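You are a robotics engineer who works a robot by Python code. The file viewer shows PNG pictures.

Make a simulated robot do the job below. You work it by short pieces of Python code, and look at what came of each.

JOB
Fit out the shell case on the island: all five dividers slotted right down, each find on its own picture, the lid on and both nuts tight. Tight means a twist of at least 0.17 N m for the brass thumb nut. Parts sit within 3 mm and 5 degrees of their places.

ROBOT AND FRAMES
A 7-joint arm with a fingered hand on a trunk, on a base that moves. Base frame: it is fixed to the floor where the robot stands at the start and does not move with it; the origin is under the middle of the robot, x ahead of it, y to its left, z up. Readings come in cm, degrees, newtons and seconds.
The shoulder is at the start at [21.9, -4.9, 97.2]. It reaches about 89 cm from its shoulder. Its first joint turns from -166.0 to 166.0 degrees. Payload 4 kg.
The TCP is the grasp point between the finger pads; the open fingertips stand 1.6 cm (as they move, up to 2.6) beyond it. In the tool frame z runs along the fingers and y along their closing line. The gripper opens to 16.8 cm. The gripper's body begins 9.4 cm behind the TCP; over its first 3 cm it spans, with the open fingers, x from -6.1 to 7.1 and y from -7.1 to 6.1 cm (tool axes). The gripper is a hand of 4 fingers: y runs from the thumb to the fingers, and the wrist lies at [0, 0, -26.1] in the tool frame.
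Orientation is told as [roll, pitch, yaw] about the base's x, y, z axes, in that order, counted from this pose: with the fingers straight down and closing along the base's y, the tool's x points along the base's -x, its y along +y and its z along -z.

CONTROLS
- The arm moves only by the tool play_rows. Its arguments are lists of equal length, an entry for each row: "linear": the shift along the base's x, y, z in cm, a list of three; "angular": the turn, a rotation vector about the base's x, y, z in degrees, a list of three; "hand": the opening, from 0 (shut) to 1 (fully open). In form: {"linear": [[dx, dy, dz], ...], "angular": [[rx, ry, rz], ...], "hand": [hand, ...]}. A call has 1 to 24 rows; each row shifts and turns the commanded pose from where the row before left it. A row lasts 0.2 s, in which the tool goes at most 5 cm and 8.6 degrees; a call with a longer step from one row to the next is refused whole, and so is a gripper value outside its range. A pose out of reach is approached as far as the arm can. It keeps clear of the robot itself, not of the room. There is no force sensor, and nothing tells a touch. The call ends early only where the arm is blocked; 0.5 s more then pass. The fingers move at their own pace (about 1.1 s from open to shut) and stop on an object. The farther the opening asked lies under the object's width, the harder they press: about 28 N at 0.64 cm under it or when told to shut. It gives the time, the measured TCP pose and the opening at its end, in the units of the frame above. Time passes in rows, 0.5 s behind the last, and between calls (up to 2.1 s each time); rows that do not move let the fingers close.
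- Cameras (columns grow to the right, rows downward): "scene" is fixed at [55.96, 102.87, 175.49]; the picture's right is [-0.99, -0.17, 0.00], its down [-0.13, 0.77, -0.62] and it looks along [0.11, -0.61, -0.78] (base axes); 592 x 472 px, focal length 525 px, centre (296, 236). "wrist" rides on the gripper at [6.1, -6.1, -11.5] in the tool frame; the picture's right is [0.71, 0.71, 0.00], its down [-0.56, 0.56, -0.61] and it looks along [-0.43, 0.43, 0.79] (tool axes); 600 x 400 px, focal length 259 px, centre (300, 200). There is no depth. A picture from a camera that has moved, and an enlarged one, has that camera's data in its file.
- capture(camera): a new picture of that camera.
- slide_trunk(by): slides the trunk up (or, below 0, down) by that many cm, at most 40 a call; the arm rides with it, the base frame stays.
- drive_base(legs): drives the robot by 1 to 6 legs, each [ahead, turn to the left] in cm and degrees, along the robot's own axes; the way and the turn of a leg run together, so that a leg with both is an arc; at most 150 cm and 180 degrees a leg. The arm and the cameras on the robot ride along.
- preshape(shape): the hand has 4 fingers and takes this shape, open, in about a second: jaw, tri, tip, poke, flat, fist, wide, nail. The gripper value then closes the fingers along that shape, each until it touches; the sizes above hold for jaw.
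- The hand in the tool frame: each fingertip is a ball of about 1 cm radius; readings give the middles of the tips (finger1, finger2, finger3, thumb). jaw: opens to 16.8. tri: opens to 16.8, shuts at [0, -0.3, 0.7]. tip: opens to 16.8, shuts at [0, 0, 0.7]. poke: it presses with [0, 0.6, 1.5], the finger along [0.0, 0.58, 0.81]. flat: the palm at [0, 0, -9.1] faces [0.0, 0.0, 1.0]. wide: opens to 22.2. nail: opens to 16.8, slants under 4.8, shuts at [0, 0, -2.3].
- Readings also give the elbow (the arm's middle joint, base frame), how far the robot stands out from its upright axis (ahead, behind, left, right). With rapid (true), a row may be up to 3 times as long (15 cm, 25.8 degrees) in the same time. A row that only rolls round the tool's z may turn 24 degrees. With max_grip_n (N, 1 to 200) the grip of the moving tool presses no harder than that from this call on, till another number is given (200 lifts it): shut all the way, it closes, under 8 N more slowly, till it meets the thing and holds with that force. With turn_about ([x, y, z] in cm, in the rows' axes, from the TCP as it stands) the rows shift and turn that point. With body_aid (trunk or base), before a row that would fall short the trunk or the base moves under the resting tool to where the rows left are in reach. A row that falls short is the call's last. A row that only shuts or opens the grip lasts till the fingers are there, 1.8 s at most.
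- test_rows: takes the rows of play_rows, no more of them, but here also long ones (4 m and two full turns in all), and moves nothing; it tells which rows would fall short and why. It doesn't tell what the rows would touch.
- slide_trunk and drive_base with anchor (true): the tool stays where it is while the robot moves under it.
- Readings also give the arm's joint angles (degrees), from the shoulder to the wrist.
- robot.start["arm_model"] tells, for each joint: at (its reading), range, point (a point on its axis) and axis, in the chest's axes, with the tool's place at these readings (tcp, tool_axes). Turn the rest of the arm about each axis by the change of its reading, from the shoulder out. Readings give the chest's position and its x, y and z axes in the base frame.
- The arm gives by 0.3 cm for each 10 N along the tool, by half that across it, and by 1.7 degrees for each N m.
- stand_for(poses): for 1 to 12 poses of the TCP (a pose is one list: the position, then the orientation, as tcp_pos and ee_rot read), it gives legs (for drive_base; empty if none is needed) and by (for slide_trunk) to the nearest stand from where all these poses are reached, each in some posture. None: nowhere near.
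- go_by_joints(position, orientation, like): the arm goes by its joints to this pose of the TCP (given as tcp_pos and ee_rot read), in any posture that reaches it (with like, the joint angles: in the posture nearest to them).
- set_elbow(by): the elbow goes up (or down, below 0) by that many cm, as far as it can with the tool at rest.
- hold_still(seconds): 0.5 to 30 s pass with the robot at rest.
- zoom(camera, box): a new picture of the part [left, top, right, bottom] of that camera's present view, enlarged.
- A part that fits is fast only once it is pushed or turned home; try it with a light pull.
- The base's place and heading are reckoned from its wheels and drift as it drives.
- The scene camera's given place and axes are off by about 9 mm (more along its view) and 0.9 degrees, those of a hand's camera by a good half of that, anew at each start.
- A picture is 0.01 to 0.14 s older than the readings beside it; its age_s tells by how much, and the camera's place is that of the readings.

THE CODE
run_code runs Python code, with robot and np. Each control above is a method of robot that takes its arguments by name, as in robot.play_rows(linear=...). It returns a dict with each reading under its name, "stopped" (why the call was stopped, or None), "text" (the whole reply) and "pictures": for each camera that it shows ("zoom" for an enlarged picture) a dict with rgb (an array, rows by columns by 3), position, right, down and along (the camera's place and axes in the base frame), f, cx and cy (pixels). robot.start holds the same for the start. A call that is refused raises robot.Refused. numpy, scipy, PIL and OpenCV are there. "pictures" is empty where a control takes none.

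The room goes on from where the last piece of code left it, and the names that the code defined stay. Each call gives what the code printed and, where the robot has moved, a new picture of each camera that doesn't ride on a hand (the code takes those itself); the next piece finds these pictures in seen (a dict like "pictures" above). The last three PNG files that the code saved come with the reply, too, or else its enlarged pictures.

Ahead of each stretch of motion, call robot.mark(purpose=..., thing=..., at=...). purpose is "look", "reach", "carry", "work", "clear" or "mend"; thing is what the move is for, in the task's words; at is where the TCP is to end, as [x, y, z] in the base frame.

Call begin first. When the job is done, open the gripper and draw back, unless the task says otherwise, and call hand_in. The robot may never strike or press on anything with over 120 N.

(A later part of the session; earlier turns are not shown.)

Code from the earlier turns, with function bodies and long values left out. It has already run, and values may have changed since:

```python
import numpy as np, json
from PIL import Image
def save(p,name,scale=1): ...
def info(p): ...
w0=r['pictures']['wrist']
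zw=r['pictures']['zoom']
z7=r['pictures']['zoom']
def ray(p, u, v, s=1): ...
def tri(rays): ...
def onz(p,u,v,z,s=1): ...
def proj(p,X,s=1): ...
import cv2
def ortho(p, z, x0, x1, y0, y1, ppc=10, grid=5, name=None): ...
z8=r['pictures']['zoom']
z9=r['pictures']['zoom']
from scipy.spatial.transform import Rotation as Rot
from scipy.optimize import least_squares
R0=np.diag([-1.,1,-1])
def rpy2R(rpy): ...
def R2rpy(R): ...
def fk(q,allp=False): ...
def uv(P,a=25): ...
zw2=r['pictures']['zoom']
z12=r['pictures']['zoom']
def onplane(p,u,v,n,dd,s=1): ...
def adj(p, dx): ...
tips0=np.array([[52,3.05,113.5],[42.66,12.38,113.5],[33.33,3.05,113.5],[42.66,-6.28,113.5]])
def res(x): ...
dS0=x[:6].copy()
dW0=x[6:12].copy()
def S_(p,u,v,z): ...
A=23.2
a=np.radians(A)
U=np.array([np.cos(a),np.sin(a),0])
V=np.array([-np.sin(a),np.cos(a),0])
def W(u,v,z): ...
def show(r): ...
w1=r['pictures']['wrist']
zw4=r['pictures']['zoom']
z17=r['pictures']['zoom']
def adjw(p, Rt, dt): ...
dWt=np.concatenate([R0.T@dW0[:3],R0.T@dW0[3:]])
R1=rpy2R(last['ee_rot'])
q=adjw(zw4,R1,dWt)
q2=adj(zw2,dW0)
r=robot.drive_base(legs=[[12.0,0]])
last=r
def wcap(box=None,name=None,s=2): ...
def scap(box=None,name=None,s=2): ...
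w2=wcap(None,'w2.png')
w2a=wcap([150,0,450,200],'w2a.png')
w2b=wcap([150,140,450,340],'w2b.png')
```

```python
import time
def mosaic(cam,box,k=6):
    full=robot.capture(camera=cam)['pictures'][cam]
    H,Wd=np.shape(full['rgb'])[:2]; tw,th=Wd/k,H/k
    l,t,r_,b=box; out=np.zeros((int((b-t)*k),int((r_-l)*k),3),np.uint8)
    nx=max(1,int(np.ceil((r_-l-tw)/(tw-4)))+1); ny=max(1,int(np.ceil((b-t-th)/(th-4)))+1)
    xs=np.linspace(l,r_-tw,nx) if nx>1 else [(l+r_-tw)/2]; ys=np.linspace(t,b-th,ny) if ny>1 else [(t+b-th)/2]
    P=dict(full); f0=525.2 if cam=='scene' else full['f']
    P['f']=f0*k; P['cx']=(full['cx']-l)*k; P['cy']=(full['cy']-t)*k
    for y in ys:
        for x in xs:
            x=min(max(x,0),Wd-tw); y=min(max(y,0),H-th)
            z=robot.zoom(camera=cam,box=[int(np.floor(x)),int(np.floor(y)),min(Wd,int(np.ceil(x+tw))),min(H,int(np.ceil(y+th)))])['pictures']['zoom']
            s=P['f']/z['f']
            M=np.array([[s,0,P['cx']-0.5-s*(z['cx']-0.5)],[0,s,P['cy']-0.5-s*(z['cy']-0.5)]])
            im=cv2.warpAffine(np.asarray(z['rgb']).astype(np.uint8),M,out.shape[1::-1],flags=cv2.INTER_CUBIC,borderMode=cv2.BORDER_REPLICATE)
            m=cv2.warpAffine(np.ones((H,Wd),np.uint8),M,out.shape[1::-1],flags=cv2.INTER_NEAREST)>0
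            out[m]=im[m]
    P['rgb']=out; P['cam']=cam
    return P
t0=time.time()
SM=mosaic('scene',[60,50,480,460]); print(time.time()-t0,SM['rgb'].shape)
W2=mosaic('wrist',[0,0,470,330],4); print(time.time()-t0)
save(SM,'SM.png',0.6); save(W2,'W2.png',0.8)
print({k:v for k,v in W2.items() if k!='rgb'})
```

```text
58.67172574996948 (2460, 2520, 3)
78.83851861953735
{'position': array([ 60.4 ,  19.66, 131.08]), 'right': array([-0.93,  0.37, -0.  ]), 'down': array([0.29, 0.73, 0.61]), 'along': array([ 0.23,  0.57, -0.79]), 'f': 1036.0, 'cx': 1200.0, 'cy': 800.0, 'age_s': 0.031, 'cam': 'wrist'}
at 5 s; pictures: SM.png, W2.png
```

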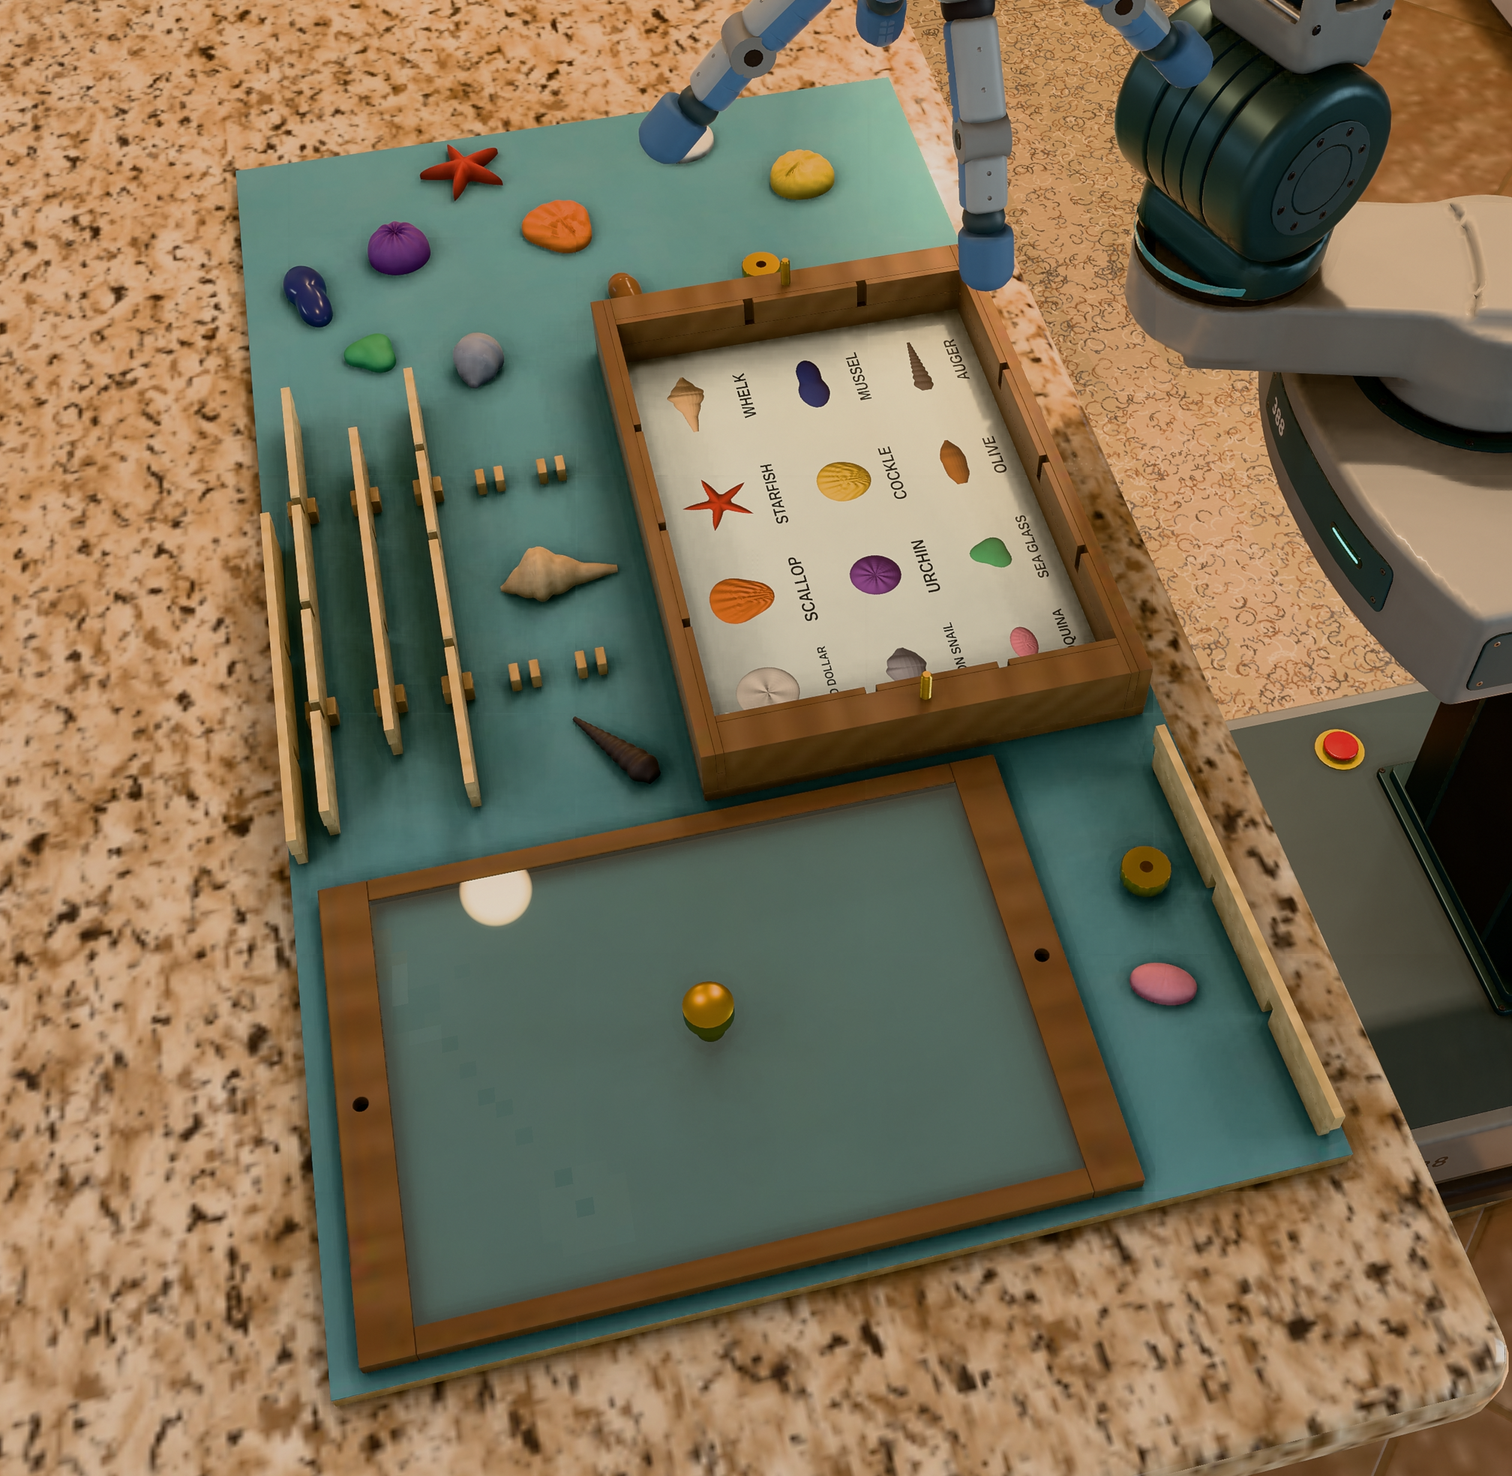

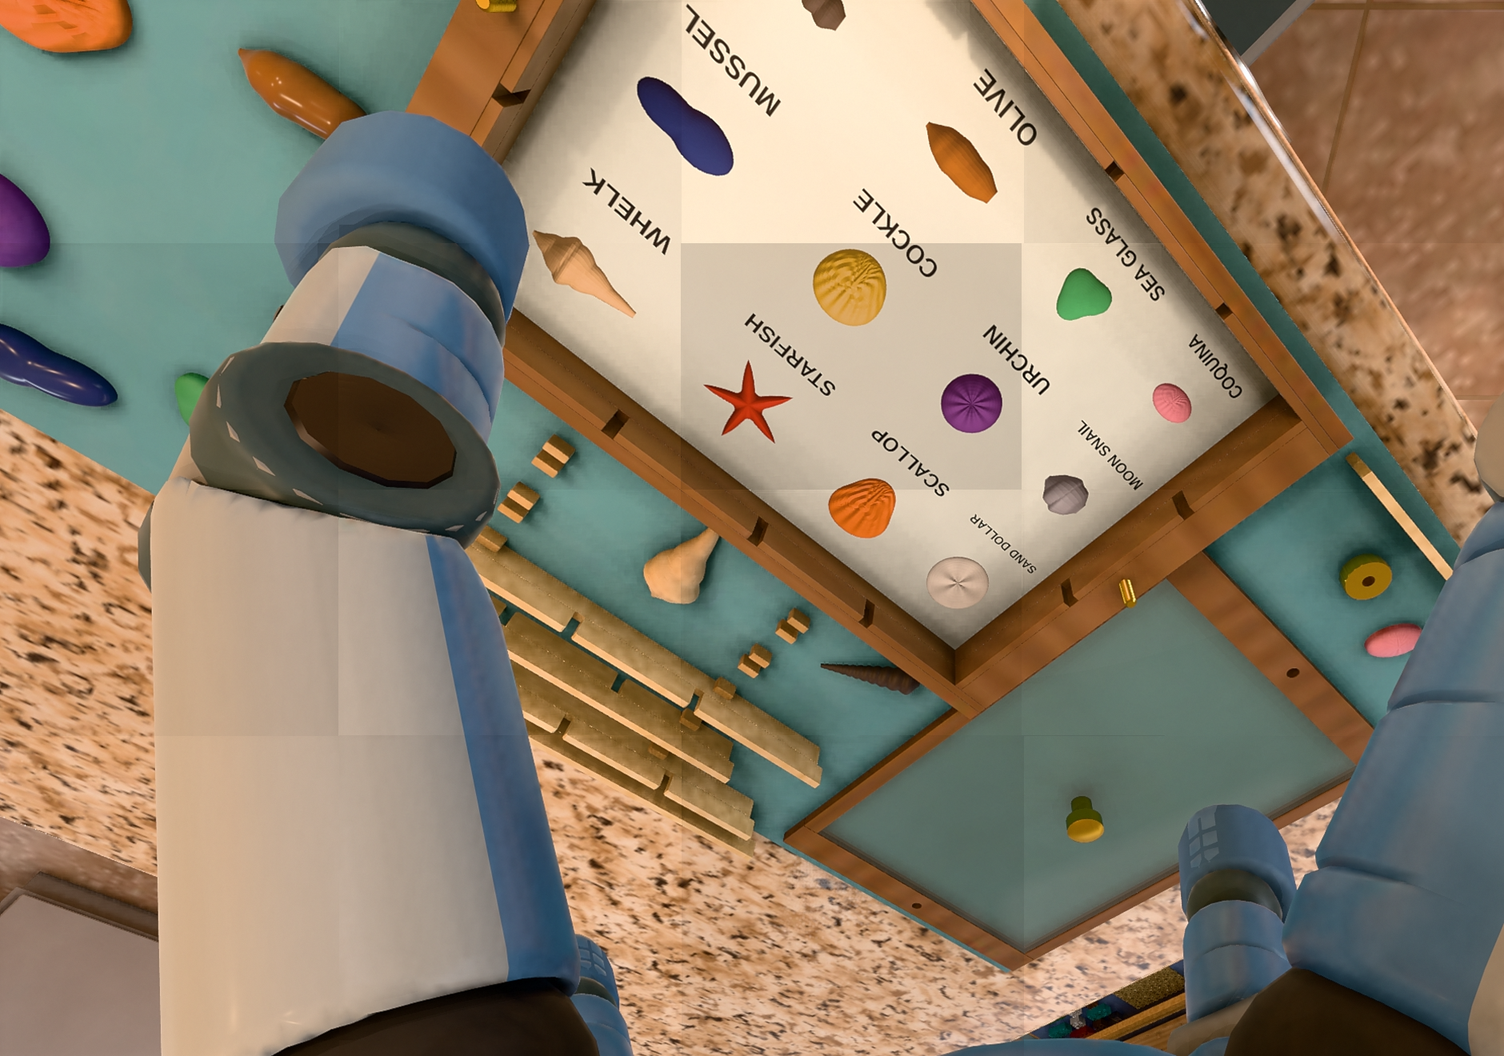

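```python
def orthouv(p,z,u0,u1,v0,v1,ppc=20,grid=0,name=None,gray=False):
    us=u1-(np.arange(int(round((u1-u0)*ppc)))+0.5)/ppc; vs=v1-(np.arange(int(round((v1-v0)*ppc)))+0.5)/ppc
    UU,VV=np.meshgrid(us,vs,indexing='ij')
    X=UU[...,None]*U+VV[...,None]*V; X[...,2]=z
    px=proj(p,X).astype(np.float32); dep=(X-np.array(p['position']))@np.array(p['along']); px[dep<1]=-100
    im=cv2.remap(np.asarray(p['rgb']).astype(np.uint8),px[...,0]-0.5,px[...,1]-0.5,cv2.INTER_CUBIC)
    if gray: return cv2.cvtColor(im,cv2.COLOR_RGB2GRAY).astype(np.float32)
    if grid:
        for gu in np.arange(np.ceil(u0/grid)*grid,u1,grid):
            r=int(round((u1-gu)*ppc-0.5)); cv2.putText(im,'%g'%gu,(2,r+4),0,0.45,(255,255,0),1)
            for gv in np.arange(np.ceil(v0/grid)*grid,v1,grid):
                c=int(round((v1-gv)*ppc-0.5)); cv2.drawMarker(im,(c,r),(255,0,255),cv2.MARKER_CROSS,5,1)
        for gv in np.arange(np.ceil(v0/grid)*grid,v1,grid):
            c=int((v1-gv)*ppc); cv2.putText(im,'%g'%gv,(c-8,12),0,0.45,(255,255,0),1)
    if name: Image.fromarray(im).save(name)
    return im
# nominal camera-in-tool
cr=np.array([1,1,0])/np.sqrt(2); 
Rs=rpy2R(robot.start['ee_rot'])
print(Rs.T@np.array(w0['right']),np.round(Rs.T@np.array(w0['down']),4).tolist(),np.round(Rs.T@np.array(w0['along']),4).tolist(),Rs.T@(np.array(w0['position'])-robot.start['tcp_pos']))
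Rl=rpy2R(last['ee_rot']); print(np.round(Rl.T@np.array(w2['along']),4).tolist(),Rl.T@(np.array(w2['position'])-last['tcp_pos']))
sa=0.6150; ca=np.array([-sa/np.sqrt(2),sa/np.sqrt(2),np.sqrt(1-sa*sa)]); cd=np.cross(ca,cr)
RCT=np.stack([cr,cd,ca],1); PCT=np.array([6.08,-6.08,-11.47])
def toolpose(p):
    Rc=np.stack([p['right'],p['down'],p['along']],1); u_,_,vt=np.linalg.svd(Rc); Rt=u_@vt@RCT.T
    return np.array(p['position'])-Rt@PCT,Rt
print(toolpose(w2)[0],R2rpy(toolpose(w2)[1]),last['tcp_pos'],last['ee_rot'])
CAL=dict(S=dS0.copy(),W=dWt.copy(),zc=93.6,zg=92.2)
def cs(p): return adj(p,CAL['S'])
def cw(p,n=None):
    q=adjw(p,toolpose(p)[1],CAL['W'])
    return q if n is None else adj(q,n)
a_=orthouv(cs(SM),93.6,55,115,-30,45,15,5); b_=orthouv(cw(W2),93.6,55,115,-30,45,15,5)
Image.fromarray((a_//2+b_//2)).save('o.png')
```

```text
[0.71 0.7  0.  ] [-0.5554, 0.5597, -0.6151] [-0.4335, 0.4365, 0.7885] [  6.05  -6.11 -11.39]
[-0.4364, 0.4342, 0.788] [  6.08  -6.03 -11.58]
[ 63.56  27.65 119.61] [-0.09 -0.05 23.58] [63.55, 27.61, 119.49] [0.0, 0.1, 23.5]
at 5 s; pictures: o.png
```

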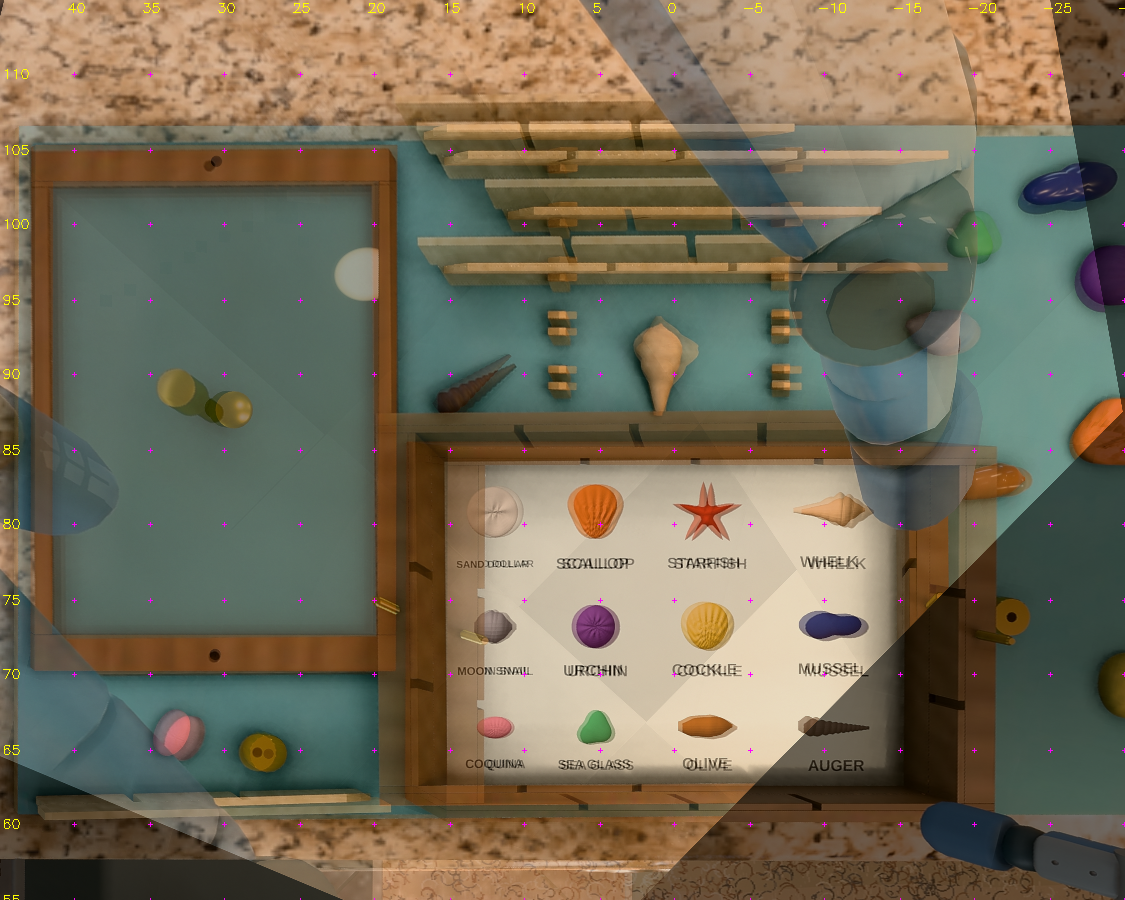

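```python
PPC=20
REG={'c':(62.9,84.1,-14.8,12.0),'g':(108.5,135,-45,50),'g2':(60,108,44.5,50.5)}
def hp(g): 
    g=np.log(g+20); return cv2.GaussianBlur(g,(0,0),1.2)-cv2.GaussianBlur(g,(0,0),10)
REF={}
for k,(u0,u1,v0,v1) in REG.items():
    z=CAL['zc'] if k=='c' else CAL['zg']; c=cs(SM); m=3
    g=hp(orthouv(c,z,u0-m,u1+m,v0-m,v1+m,PPC,gray=True)); h=22 if k=='c' else 30
    pts=[]
    for uu in np.arange(u0+h/PPC,u1-h/PPC,1.0 if k=='c' else 2.5):
        for vv in np.arange(v0+h/PPC,v1-h/PPC,1.0 if k=='c' else 2.5):
            r_=int(round((u1+m-uu)*PPC)); c_=int(round((v1+m-vv)*PPC)); T=g[r_-h:r_+h,c_-h:c_+h]
            gy,gx=np.gradient(T[6:-6,6:-6]); ev=np.linalg.eigvalsh([[np.mean(gx*gx),np.mean(gx*gy)],[np.mean(gx*gy),np.mean(gy*gy)]])
            X=W(u1+m-r_/PPC,v1+m-c_/PPC,z); px=proj(c,X)
            if ev[0]>(4e-4 if k=='c' else 1e-4) and 60<px[0]<SM['rgb'].shape[1]-60 and 60<px[1]<SM['rgb'].shape[0]-60: pts.append((r_,c_,px))
    REF[k]=dict(g=g,pts=pts,h=h,z=z,box=(u0-m,u1+m,v0-m,v1+m)); print(k,len(pts))
def match(p,srch=20,thr=0.8,q=None):
    q=q or cw(p); out=[]
    for k,Rf in REF.items():
        b=Rf['box']; z=CAL['zc'] if k=='c' else CAL['zg']; h=Rf['h']
        g=hp(orthouv(q,z,*b,PPC,gray=True))
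        for r_,c_,px in Rf['pts']:
            T=Rf['g'][r_-h:r_+h,c_-h:c_+h]; S=g[r_-h-srch:r_+h+srch,c_-h-srch:c_+h+srch]
            if S.std()<0.01: continue
            M=cv2.matchTemplate(S,T,cv2.TM_CCOEFF_NORMED); i,j=np.unravel_index(M.argmax(),M.shape)
            if M[i,j]<(thr if k=='c' else thr-0.1) or min(i,j)<1 or max(i,j)>=2*srch: continue
            di=0.5*(M[i-1,j]-M[i+1,j])/(M[i-1,j]-2*M[i,j]+M[i+1,j]); dj=0.5*(M[i,j-1]-M[i,j+1])/(M[i,j-1]-2*M[i,j]+M[i,j+1])
            X=W(b[1]-(r_+i+di-srch)/PPC,b[3]-(c_+j+dj-srch)/PPC,z); wp=proj(q,X)
            out.append([0 if k=='c' else 1,px[0],px[1],wp[0],wp[1]])
    return np.array(out).reshape(-1,5)
def rays(p,px):
    px=np.atleast_2d(px); d=np.array(p['along'])+np.outer((px[:,0]-p['cx'])/p['f'],p['right'])+np.outer((px[:,1]-p['cy'])/p['f'],p['down'])
    return np.array(p['position'],float),d
VIEWS=[]
def addview(p,r=None,name='',free=False,**kw):
    m=match(p,**kw); VIEWS.append(dict(p=p,m=m,r=r,name=name,n=np.zeros(6),free=free)); print(name,'matches card/granite',(m[:,0]==0).sum(),(m[:,0]==1).sum())
STIP=[]  # (picture, scale, pixel, tcp pos, R, tool point)
def tp(r,k): return np.array(r['tcp_pos'])+rpy2R(r['ee_rot'])@np.array(r['fingertips'][k])
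def calib(verbose=True):
    nv=len(VIEWS)
    def res(x,parts=False):
        c=adj(SM,x[:6]); out=[]; pr=[]
        for i,v in enumerate(VIEWS):
            p=v['p'];m=v['m'];n=x[14+6*i:20+6*i]
            q=adj(adjw(p,toolpose(p)[1],x[6:12]),n)
            if len(m):
                o,d=rays(c,m[:,1:3]); z=np.where(m[:,0]==0,x[12],x[13]); X=o+d*((z-o[2])/d[:,2])[:,None]
                dep=(X-q['position'])@q['along']
                e=(proj(q,X)-m[:,3:5])/p['f']*dep[:,None]  # cm
                pr.append(e); ee=e/0.03; ee=ee/(1+(ee**2).sum(1,keepdims=True)/4)**0.25/np.sqrt(max(1,len(m)/30))
                out.append(ee.ravel())
            else: pr.append(np.zeros((1,2)))
            out.append(n/(np.array([.06]*3+[.1]*3) if not v['free'] else np.array([.4,.4,.08,.1,.1,.5])))
        tr=[]
        for (p,s,px,X,sg) in STIP:
            q=adj(p,x[:6]); e=(proj(q,X,s)-px)/s/p['f']*((X-q['position'])@q['along']); out.append(e/sg); tr.append(e)
        out.append(x[:6]/np.array([.8]*3+[.7]*3)); out.append(x[6:12]/np.array([.3]*3+[.35]*3))
        for f in EXTRA: out.append(f(x))
        return (pr,tr) if parts else np.concatenate(out)
    x0=np.concatenate([CAL['S'],CAL['W'],[CAL['zc'],CAL['zg']]]+[v['n'] for v in VIEWS])
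    S=least_squares(res,x0); x=S.x
    CAL.update(S=x[:6],W=x[6:12],zc=x[12],zg=x[13])
    for i,v in enumerate(VIEWS): v['n']=x[14+6*i:20+6*i]
    sd=np.sqrt(np.diag(np.linalg.inv(S.jac.T@S.jac)))
    if verbose:
        print('S',x[:6],'W',x[6:12],'z',x[12:14]); print('sd',sd[:14]); pr,tr=res(x,True)
        for v,e in zip(VIEWS,pr): print(v['name'],len(v['m']),'med err %.3f'%np.median(np.linalg.norm(e,axis=1)),v['n'])
        if tr: print('tips',np.array(tr).tolist().__len__(),np.round(np.array(tr).T,2))
EXTRA=[]
addview(W2,last,'w2'); addview(w1,None,'w1',free=True,thr=0.7); addview(zw,None,'w0',free=True,thr=0.7)
calib()
```

```text
c 166
g 149
g2 30
w2 matches card/granite 144 64
w1 matches card/granite 142 58
w0 matches card/granite 132 2
S [-0.49 -0.03 -0.81  0.65  0.43 -0.12] W [-0.02 -0.05 -0.11 -0.    0.31  0.01] z [93.29 91.56]
sd [0.43 0.56 0.4  0.04 0.04 0.26 0.28 0.29 0.28 0.06 0.07 0.26 0.41 0.42]
w2 208 med err 0.008 [ 0.01 -0.   -0.02  0.02  0.05 -0.01]
w1 200 med err 0.026 [-0.08 -0.04  0.03 -0.01 -0.05  0.05]
w0 134 med err 0.012 [-0.15  0.16  0.01 -0.01  0.03  0.16]
at 5 s; pictures: none, as the robot has not moved
```

```python
from scipy.spatial.transform import Slerp
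def Ry(yaw,lean=0,leandir=None):
    # yaw in the mat frame; lean: fingers tilt by that many degrees toward the mat direction leandir (deg)
    R=rpy2R([0,0,yaw+A])
    if lean:
        b=np.radians((leandir or 0)+A); R=Rot.from_rotvec(np.radians(lean)*np.array([np.sin(b),-np.cos(b),0])).as_matrix()@R
    return R
tpw,Rw=toolpose(w2)
CMD=dict(p=(tpw+np.array(last['tcp_pos']))/2,R=rpy2R([0,0,23.5]),yaw=0.3,lean=np.zeros(2),h=1.0)
def RR(yaw,lv):
    l=np.linalg.norm(lv); return Ry(yaw,l,np.degrees(np.arctan2(lv[1],lv[0])))
def plan(wps,vmax=4.0,wmax=8.0,blend=0.35,slow_end=True):
    # wps: dicts p (mat frame u,v,z), yaw, lean (2-vector), w (opening cm), v (speed). Returns states per row.
    cur=np.concatenate([uv(CMD['p'],A),[CMD['yaw']],CMD['lean'],[CMD['h']]]); S=[cur]; T=[0.]
    for w in wps:
        n=S[-1].copy()
        if 'p' in w: n[:3]=w['p']
        if 'd' in w: n[:3]+=w['d']
        if 'yaw' in w: n[3]=w['yaw']
        if 'lean' in w: n[4:6]=w['lean']
        if 'w' in w: n[6]=w['w']/16.8
        d=n-S[-1]; t=max(np.linalg.norm(d[:3])/w.get('v',vmax),np.hypot(d[3],np.linalg.norm(d[4:6]))/w.get('wv',wmax),abs(d[6])/0.2,w.get('t',0),1e-3)
        S.append(n); T.append(T[-1]+t)
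    S=np.array(S); T=np.array(T); N=max(1,int(np.ceil(T[-1]-1e-6))); T*=N/T[-1]
    f=lambda t: np.stack([np.interp(t,T,S[:,k]) for k in range(7)],-1)
    if N<=2: return f(np.arange(1,N+1.))
    # box filter over one row: rounds corners, eases start and stop
    return np.array([f(np.linspace(t-1,t,11)).mean(0) for t in np.arange(1,N+2.)])
def torows(st):
    p=CMD['p'];R=CMD['R'];L=[];An=[];H=[]
    for s in st:
        p2=W(*s[:3]);R2=RR(s[3],s[4:6]); L.append((p2-p).tolist()); An.append(np.degrees(Rot.from_matrix(R2@R.T).as_rotvec()).tolist()); H.append(float(np.clip(s[6],0,1))); p,R=p2,R2
    return L,An,H
def test(wps,**kw):
    st=plan(wps,**kw); 
    if len(st)>24: st=st[np.unique(np.linspace(0,len(st)-1,24).round().astype(int))]
    L,An,H=torows(st); print(len(L),'rows:',robot.test_rows(linear=L,angular=An,hand=H)['text'])
def brief(r):
    P=uv(np.array(r['tcp_pos']),A); e=np.degrees(Rot.from_matrix(rpy2R(r['ee_rot'])@CMD['R'].T).as_rotvec())
    print('t',r['time_s'],'stopped',r['stopped'],'tcp',P,'err',P-uv(CMD['p'],A),'roterr',uv(e,A),'grip',r['grip_width'],'\n  tips',r['fingertips'],'q',r['joint angles'],'trunk',r['trunk travel left (down, up)'][1])
def go(wps,grip=None,quiet=False,**kw):
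    global last
    st=plan(wps,**kw)
    for ch in np.array_split(st,int(np.ceil(len(st)/24))):
        L,An,H=torows(ch); ex={} if grip is None else dict(max_grip_n=grip)
        r=robot.play_rows(linear=L,angular=An,hand=H,**ex); last=r; s=ch[-1]
        CMD.update(p=W(*s[:3]),R=RR(s[3],s[4:6]),yaw=s[3],lean=s[4:6].copy(),h=s[6])
        if r['stopped'] or 'short' in r['text']:
            print(r['text']); brief(r); raise RuntimeError('stopped')
    if not quiet: brief(r)
    return r
def hand(w,grip=None,n=1):
    global last
    ex={} if grip is None else dict(max_grip_n=grip)
    r=robot.play_rows(linear=[[0,0,0]]*n,angular=[[0,0,0]]*n,hand=[w/16.8]*n,**ex); CMD['h']=w/16.8; last=r; brief(r); return r
test([dict(p=[97,0.7,104],yaw=90,w=1.3),dict(p=[97,0.7,96])])
test([dict(p=[97,0.7,104],yaw=90,w=1.3),dict(p=[97,0.7,96]),dict(p=[97,0.7,104]),dict(p=[76,0,104],yaw=-90),dict(p=[76,0,96.5])])
for l in (0,2,4,6): test([dict(p=[104.25,-7.4,104],yaw=-90,w=1.3,lean=[l+3,0]),dict(p=[104.25,-7.4,96],lean=[l,0])])
```

```text
15 rows: every row is in reach
fingertips at the last pose, as now bent (base frame): [[93.9, 27.4, 97.2], [80.5, 35.1, 95.2], [84.1, 50.2, 97.2], [97.6, 42.4, 95.2]]
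24 rows: every row is in reach
fingertips at the last pose, as now bent (base frame): [[65.1, 41.3, 97.8], [78.6, 33.6, 95.8], [74.9, 18.6, 97.8], [61.5, 26.3, 95.8]]
15 rows: would fall short: row 12, 13 (row 12: the arm can't take that pose from this posture; short by 1.4 cm and 3.0 degrees; no clear posture reaches the last pose from here; it does with the base 10.0 cm ahead and 0.0 to the left; it does with the tool turned by [14.0, -6.0, 0.0] degrees about the base axes; with body_aid the robot looks for a place from which the rows are in reach)
fingertips at the last pose, as now bent (base frame): [[94.0, 45.7, 97.2], [107.5, 37.9, 95.2], [103.8, 22.9, 97.2], [90.4, 30.6, 95.2]]
15 rows: would fall short: row 13 (row 13: the arm can't take that pose from this posture; short by 3.1 cm and 3.0 degrees; another posture of the arm reaches the last pose; with body_aid the robot looks for a place from which the rows are in reach)
fingertips at the last pose, as now bent (base frame): [[94.0, 45.6, 97.2], [107.5, 37.9, 95.6], [103.8, 22.8, 97.2], [90.4, 30.6, 94.9]]
15 rows: every row is in reach
fingertips at the last pose, as now bent (base frame): [[94.0, 45.6, 97.2], [107.5, 37.9, 95.9], [103.7, 22.8, 97.2], [90.5, 30.6, 94.6]]
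15 rows: every row is in reach
fingertips at the last pose, as now bent (base frame): [[93.9, 45.6, 97.2], [107.5, 37.9, 96.2], [103.7, 22.8, 97.2], [90.5, 30.6, 94.2]]
at 5 s; pictures: scene
```

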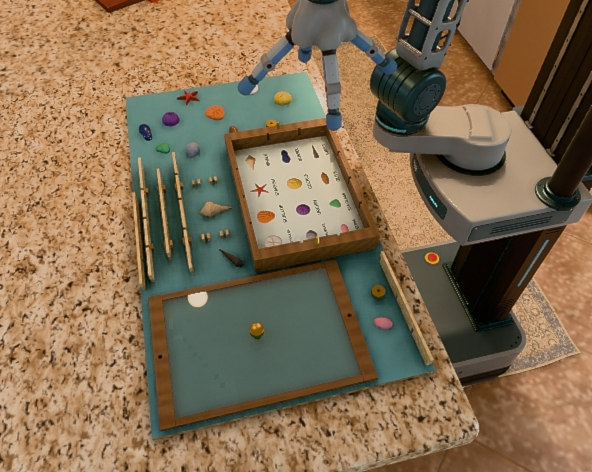

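```python
robot.mark(purpose='reach',thing='long divider',at=W(97,0.7,96.2).tolist())
go([dict(p=[94,0.7,106],yaw=90,w=1.4),dict(p=[96.8,0.7,101.5],v=3)])
r3=last
w3=wcap(None,'w3.png'); s3=scap([110,110,290,254],'s3.png')
w3a=wcap([200,100,440,260],'w3a.png')
```

```text
t 8.7 stopped None tcp [ 96.95   0.76 101.47] err [ 0.15  0.06 -0.03] roterr [0.2 0.1 0.1] grip 1.37 
  tips [[12.4, -0.06, -1.26], [-0.02, 1.7, 0.68], [-12.4, 0.01, -1.3], [0.02, -1.71, 0.66]] q [23.3, -29.1, 51.4, 38.7, -38.7, 89.9, -135.0] trunk 0.1
at 9 s; pictures: scene, w3.png, s3.png, w3a.png
```

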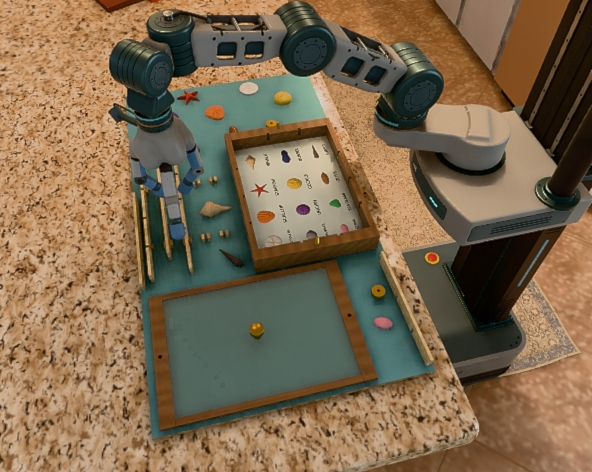

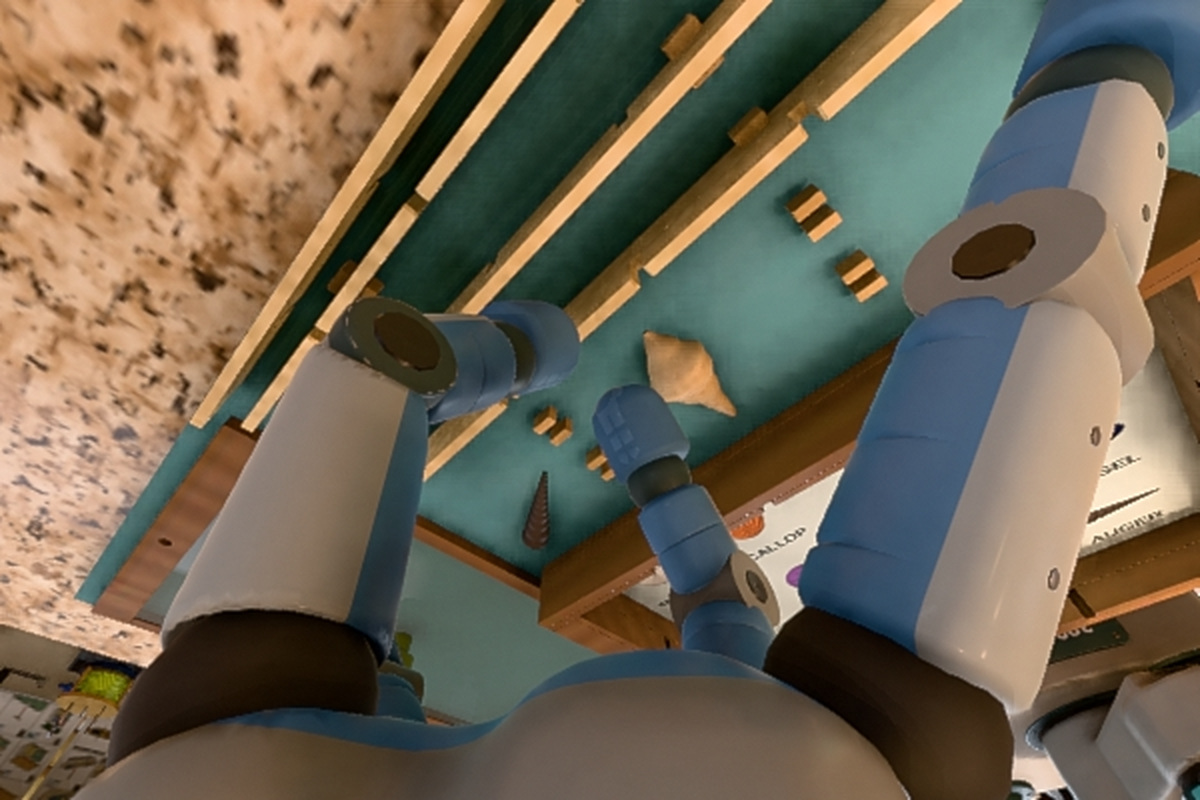

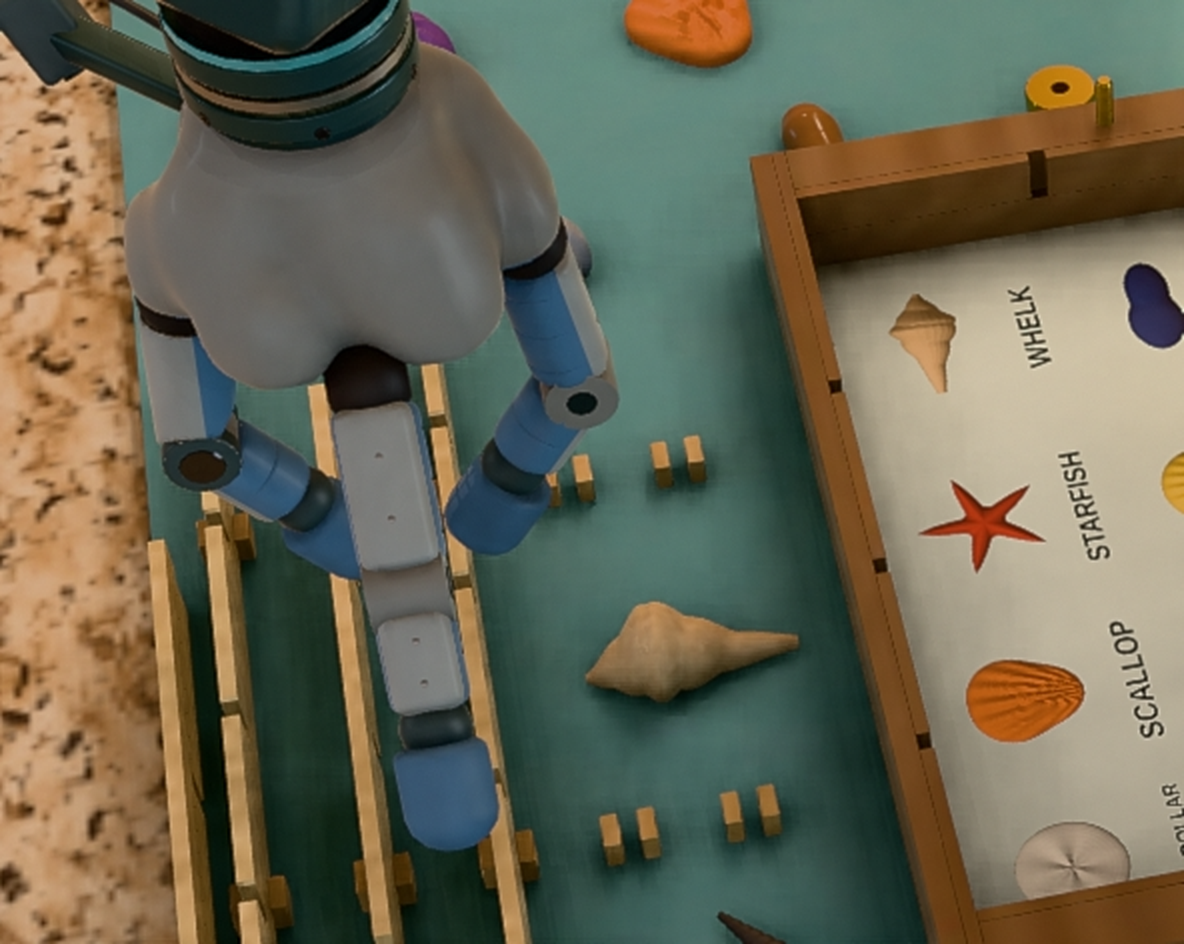

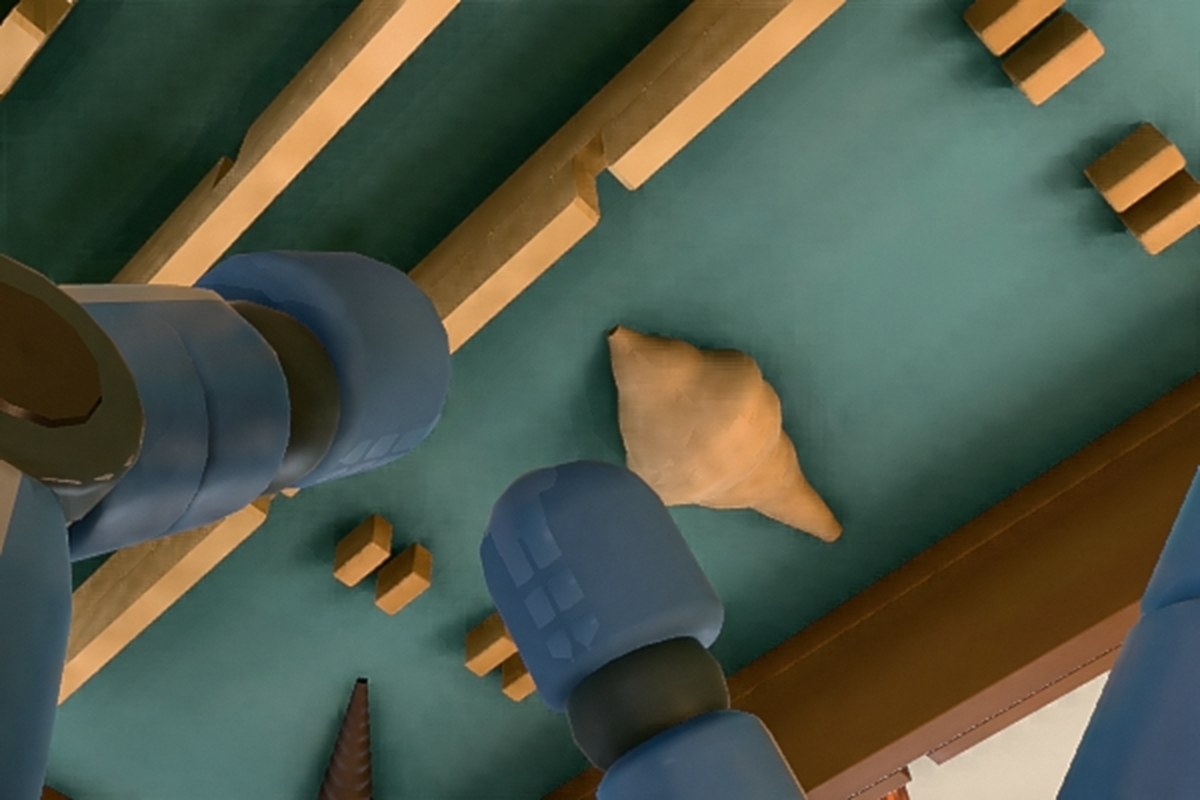

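```python
W3=mosaic('wrist',[0,0,600,330],3)
addview(W3,r3,'w3',thr=0.75); calib()
def sph(im,q,X,r,s=1,col=(255,0,0)):
    o=np.array(q['position']); d=X-o; D=np.linalg.norm(d); d/=D; e1=np.cross(d,[0.3,0.2,1]); e1/=np.linalg.norm(e1); e2=np.cross(d,e1)
    t=np.linspace(0,2*np.pi,60)[:,None]; c=X-d*r*r/D; rr=r*np.sqrt(1-r*r/D/D)
    poly(im,q,c+rr*(np.cos(t)*e1+np.sin(t)*e2),s,col)
def poly(im,q,P,s=1,col=(255,0,0),closed=False):
    px=proj(q,P,s)-0.5; cv2.polylines(im,[np.round(px*16).astype(np.int32)],closed,col,1,cv2.LINE_AA,4)
def big(p,s=2): return cv2.resize(np.asarray(p['rgb']).astype(np.uint8),None,fx=s,fy=s,interpolation=cv2.INTER_CUBIC)
def tipsw(p,r): 
    P,R=toolpose(p); return [P+R@np.array(t) for t in r['fingertips']]
im=big(w3a); q=cw(w3a)
for X in tipsw(w3a,r3)[1::2]: sph(im,q,X,1.0,2); sph(im,q,X,1.2,2,(255,255,0))
Image.fromarray(im).save('a.png')
s3b=scap([125,160,225,245]); im=big(s3b); q=cs(s3b)
for X in tipsw(w3a,r3): sph(im,q,X,1.0,2); sph(im,q,X,1.2,2,(255,255,0))
Image.fromarray(im).save('b.png')
im=big(z12); q=cs(z12)
for X in tips0: sph(im,q,X,1.0,2); sph(im,q,X,1.2,2,(255,255,0))
Image.fromarray(im).save('c.png')
```

```text
w3 matches card/granite 32 15
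S [-0.96 -0.86 -1.04  0.64  0.44 -0.15] W [ 0.61 -0.25 -0.15 -0.    0.31  0.02] z [93.47 91.75]
sd [0.26 0.24 0.34 0.03 0.03 0.25 0.13 0.13 0.28 0.06 0.06 0.25 0.32 0.32]
w2 208 med err 0.008 [-0.02  0.   -0.04  0.01  0.07 -0.02]
w1 200 med err 0.025 [-0.07 -0.01  0.01 -0.01 -0.04  0.03]
w0 134 med err 0.012 [ 0.05  0.05  0.   -0.02  0.03  0.14]
w3 47 med err 0.007 [0.02 0.   0.04 0.03 0.02 0.02]
at 9 s; pictures: a.png, b.png, c.png
```

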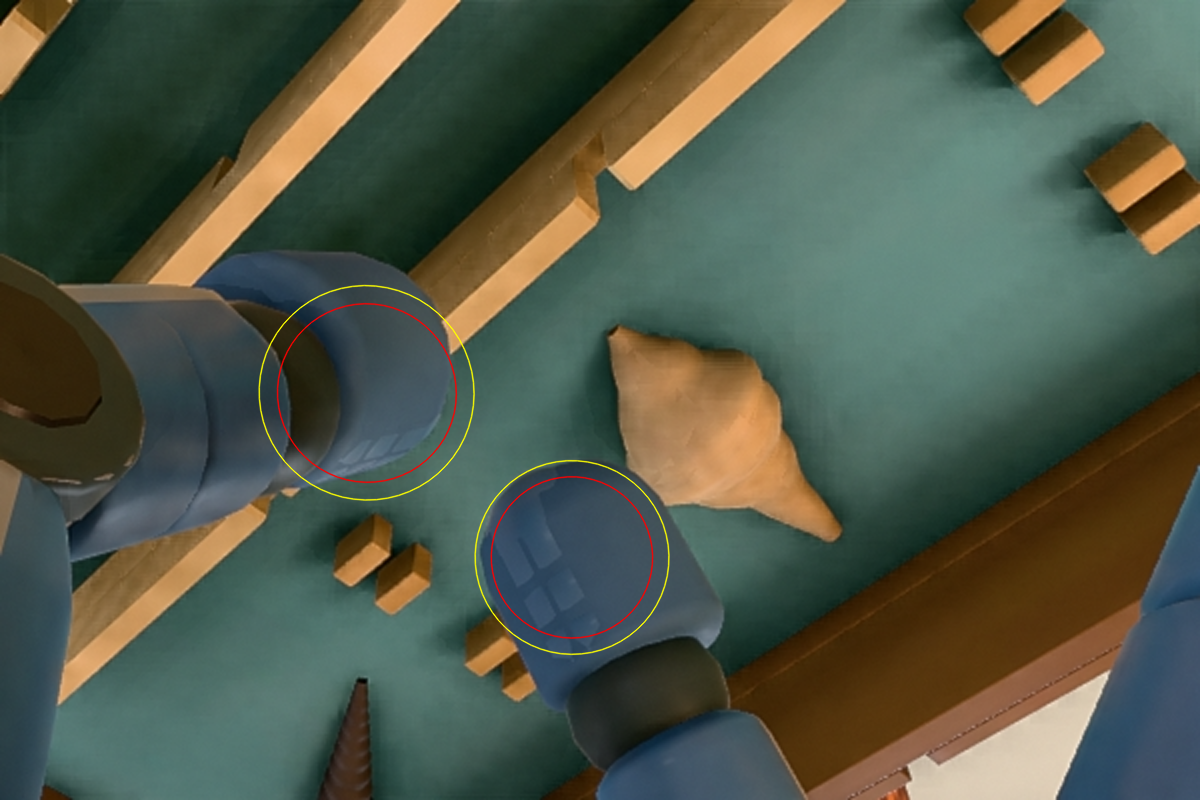

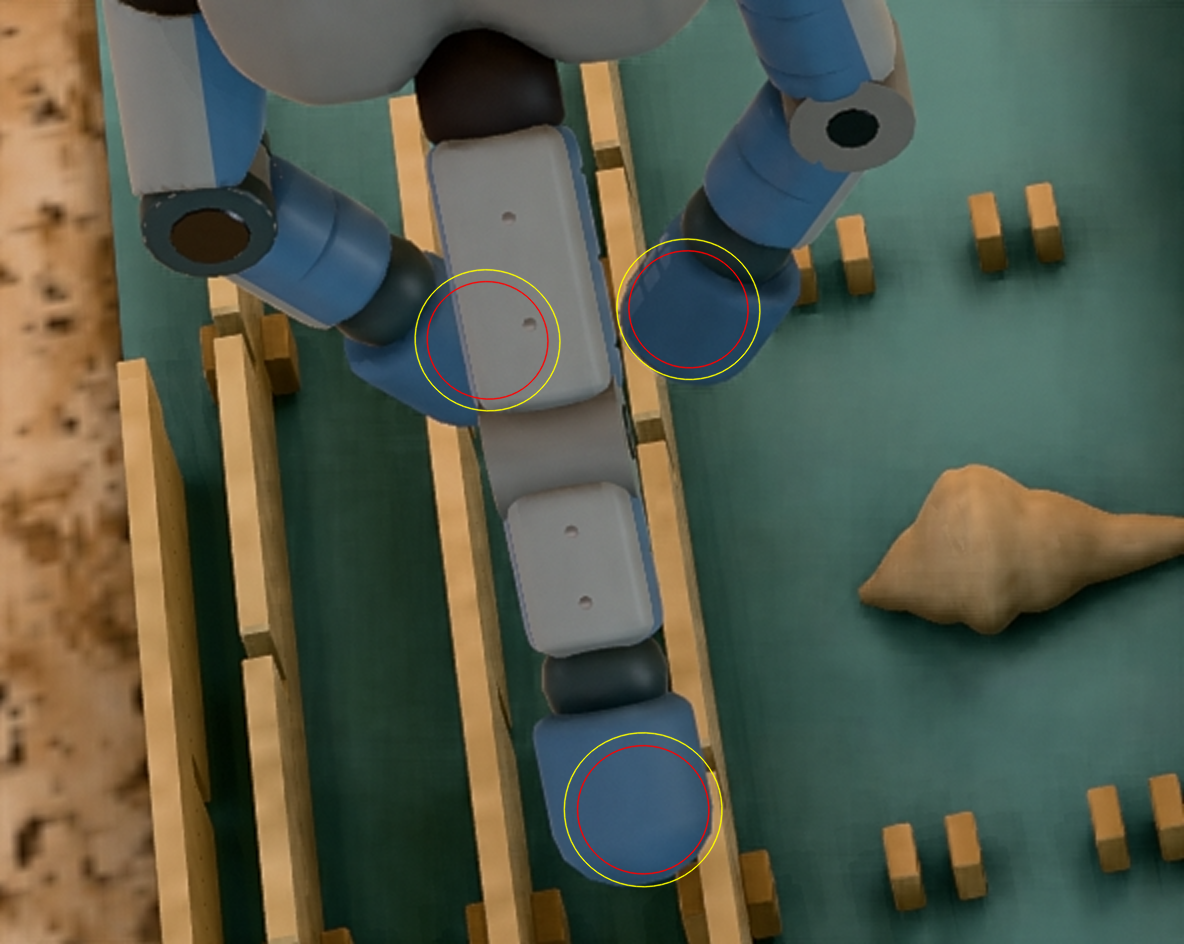

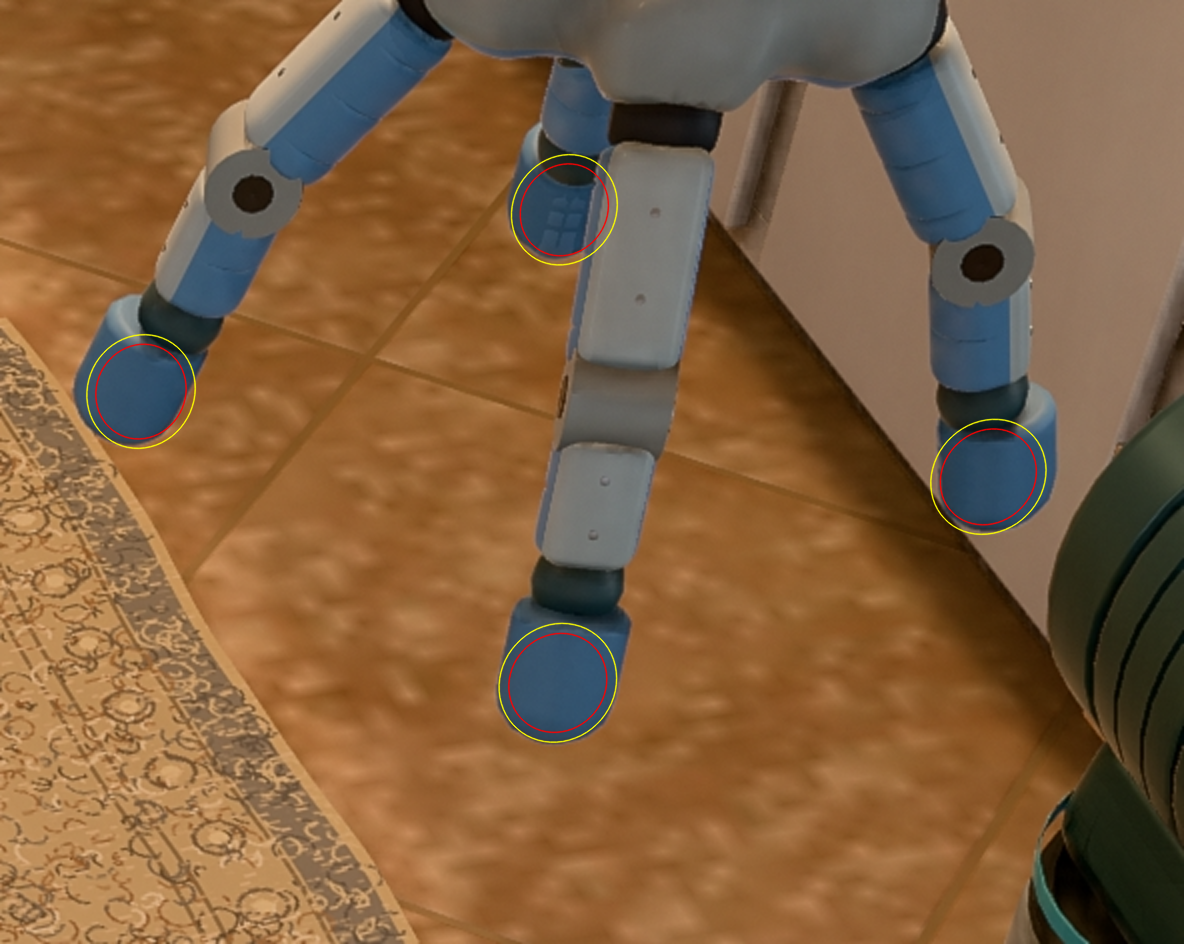

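```python
def screwlat(q,pxs,P,R,ax,tip,s=2):
    # ax: tool direction of the finger; returns lateral offset of points on the finger's back
    ax=np.array(ax,float); base=4.5*ax+[0,0,-10.45]; d=np.array(tip)-base; d/=np.linalg.norm(d); lat=np.cross([0,0,1],ax); n=np.cross(lat,d); n*=np.sign(n@ax)
    out=[]
    for px in pxs:
        X=onplane(q,*px,R@n,(R@n)@(P+R@(base+1.15*n)),s); x=R.T@(X-P); out.append([x@lat,(x-base)@d])
    return np.array(out).T
P,R=toolpose(w3a); print(uv(P,A),R2rpy(R))
print(screwlat(cs(s3b),[(509,217),(529,323),(571,531),(585,603),(622,800)],P,R,[-1,0,0],[-12.4,0,-1.3]))
print(screwlat(cs(z12),[(655,213),(640,299),(604,481),(593,535),(562,680)],np.array(robot.start['tcp_pos']),R0,[0,1,0],[0,9.33,.7]))
def T2(p1,a1,p2,a2):
    X,e=tri([ray(p1,*a1,2),ray(p2,*a2,2)]); return np.append(uv(X,A),e[0])
n3=VIEWS[3]['n']; n2=VIEWS[0]['n']
q3=cw(w3a,n3)
# L1 middle notch corners on the top face
print(T2(q3,(632,190),cs(z8),(697,614))); print(T2(q3,(608,169),cs(z8),(670,618))); print(T2(q3,(599,219),cs(z8),(704,646))); print(T2(q3,(579,197),cs(z8),(675,650)))
q2=cw(w2b,n2)
print('L1 end',T2(q2,(422,424),cs(z9),(756,621)),T2(q2,(428,417),cs(z9),(789,616)))
print('rim',T2(q2,(612,341),cs(z7),(113,712)),T2(cw(w2a,n2),(1091,548),cs(z7),(1105,518)))
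print('mat',T2(cw(w3,n3),(75,598),cs(SM),(331/.3,1401/.3)))
print('rack',T2(q3,(1036,105),cs(z8),(915,405)), 'lid hole',T2(q2,(1016,281),cs(SM),(1042/.3,955/.3)),T2(q2,(545,572),cs(SM),(361/.3,1104/.3)))
```

```text
[ 96.93   0.66 101.34] [  0.     0.01 113.21]
[[ 0.13  0.15  0.15  0.16  0.2 ]
 [ 2.62  4.24  7.46  8.58 11.68]]
[[ 0.05  0.01  0.01  0.01  0.06]
 [ 2.72  4.34  7.86  8.93 11.86]]
[96.34 -1.86 95.58  0.01]
[96.82 -1.84 95.6   0.01]
[96.31 -1.2  95.48  0.01]
[96.79 -1.22 95.49  0.02]
L1 end [96.63 15.69 95.54  0.1 ] [96.13 15.64 95.43  0.11]
rim [84.97 17.57 96.71  0.  ] [60.99 17.37 96.61  0.01]
mat [105.82  43.59  92.58   0.05]
rack [92.37 -6.8  94.41  0.28] lid hole [70.74 30.57 93.44  0.  ] [103.47  30.77  93.42   0.03]
at 9 s; pictures: none, as the robot has not moved
```

```python
def meanpose(p,r):
    P,R=toolpose(p); R2=rpy2R(r['ee_rot']); Rm=Rot.from_matrix([R,R2]).mean().as_matrix(); return (P+np.array(r['tcp_pos']))/2,Rm
Pm3,Rm3=meanpose(w3a,r3)
EXTRA=[lambda x: np.array([screwlat(adj(s3b,x[:6]),[(509,217),(529,323),(571,531),(585,603)],Pm3,Rm3,[-1,0,0],[-12.4,0,-1.3])[0].mean()/0.06]),
       lambda x: np.array([(x[8]+0.15)/0.12])]
calib()
q3=cw(w3a,VIEWS[3]['n'])
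L1m=np.mean([T2(q3,(632,190),cs(z8),(697,614)),T2(q3,(608,169),cs(z8),(670,618)),T2(q3,(599,219),cs(z8),(704,646)),T2(q3,(579,197),cs(z8),(675,650))],0); print(L1m)
def SU(p,u,v,z,s=2): return uv(onz(cs(p),u,v,z,s),A)
zt=L1m[2]
for n,a1,a2 in[('L1',(z8,607,85),(z9,773,618)),('S1',(z8,426,280),(z9,511,444)),('L2',(z8,205,150),(z9,296,712)),('S2',(z8,138,561),(z9,189,808))]: print(n,SU(*a1,zt),SU(*a2,zt))
```

```text
S [-0.91 -1.01 -1.18  0.64  0.43 -0.21] W [ 0.6  -0.16 -0.15 -0.01  0.31  0.08] z [93.55 91.83]
sd [0.26 0.2  0.21 0.03 0.03 0.24 0.13 0.11 0.11 0.06 0.06 0.24 0.16 0.16]
w2 208 med err 0.008 [-0.03 -0.02 -0.05 -0.    0.08 -0.03]
w1 200 med err 0.025 [-0.05 -0.01 -0.   -0.02 -0.04  0.03]
w0 134 med err 0.012 [ 0.04  0.1   0.   -0.02  0.03  0.14]
w3 47 med err 0.007 [-0.    0.01  0.06  0.03  0.05  0.02]
[96.46 -1.51 95.61  0.01]
L1 [ 96.51 -15.23  95.61] [96.36 15.59 95.61]
S1 [100.11 -10.94  95.61] [99.96 11.36 95.61]
L2 [103.73 -15.18  95.61] [103.57  15.65  95.61]
S2 [105.41  -5.28  95.61] [105.24  17.02  95.61]
at 9 s; pictures: none, as the robot has not moved
```

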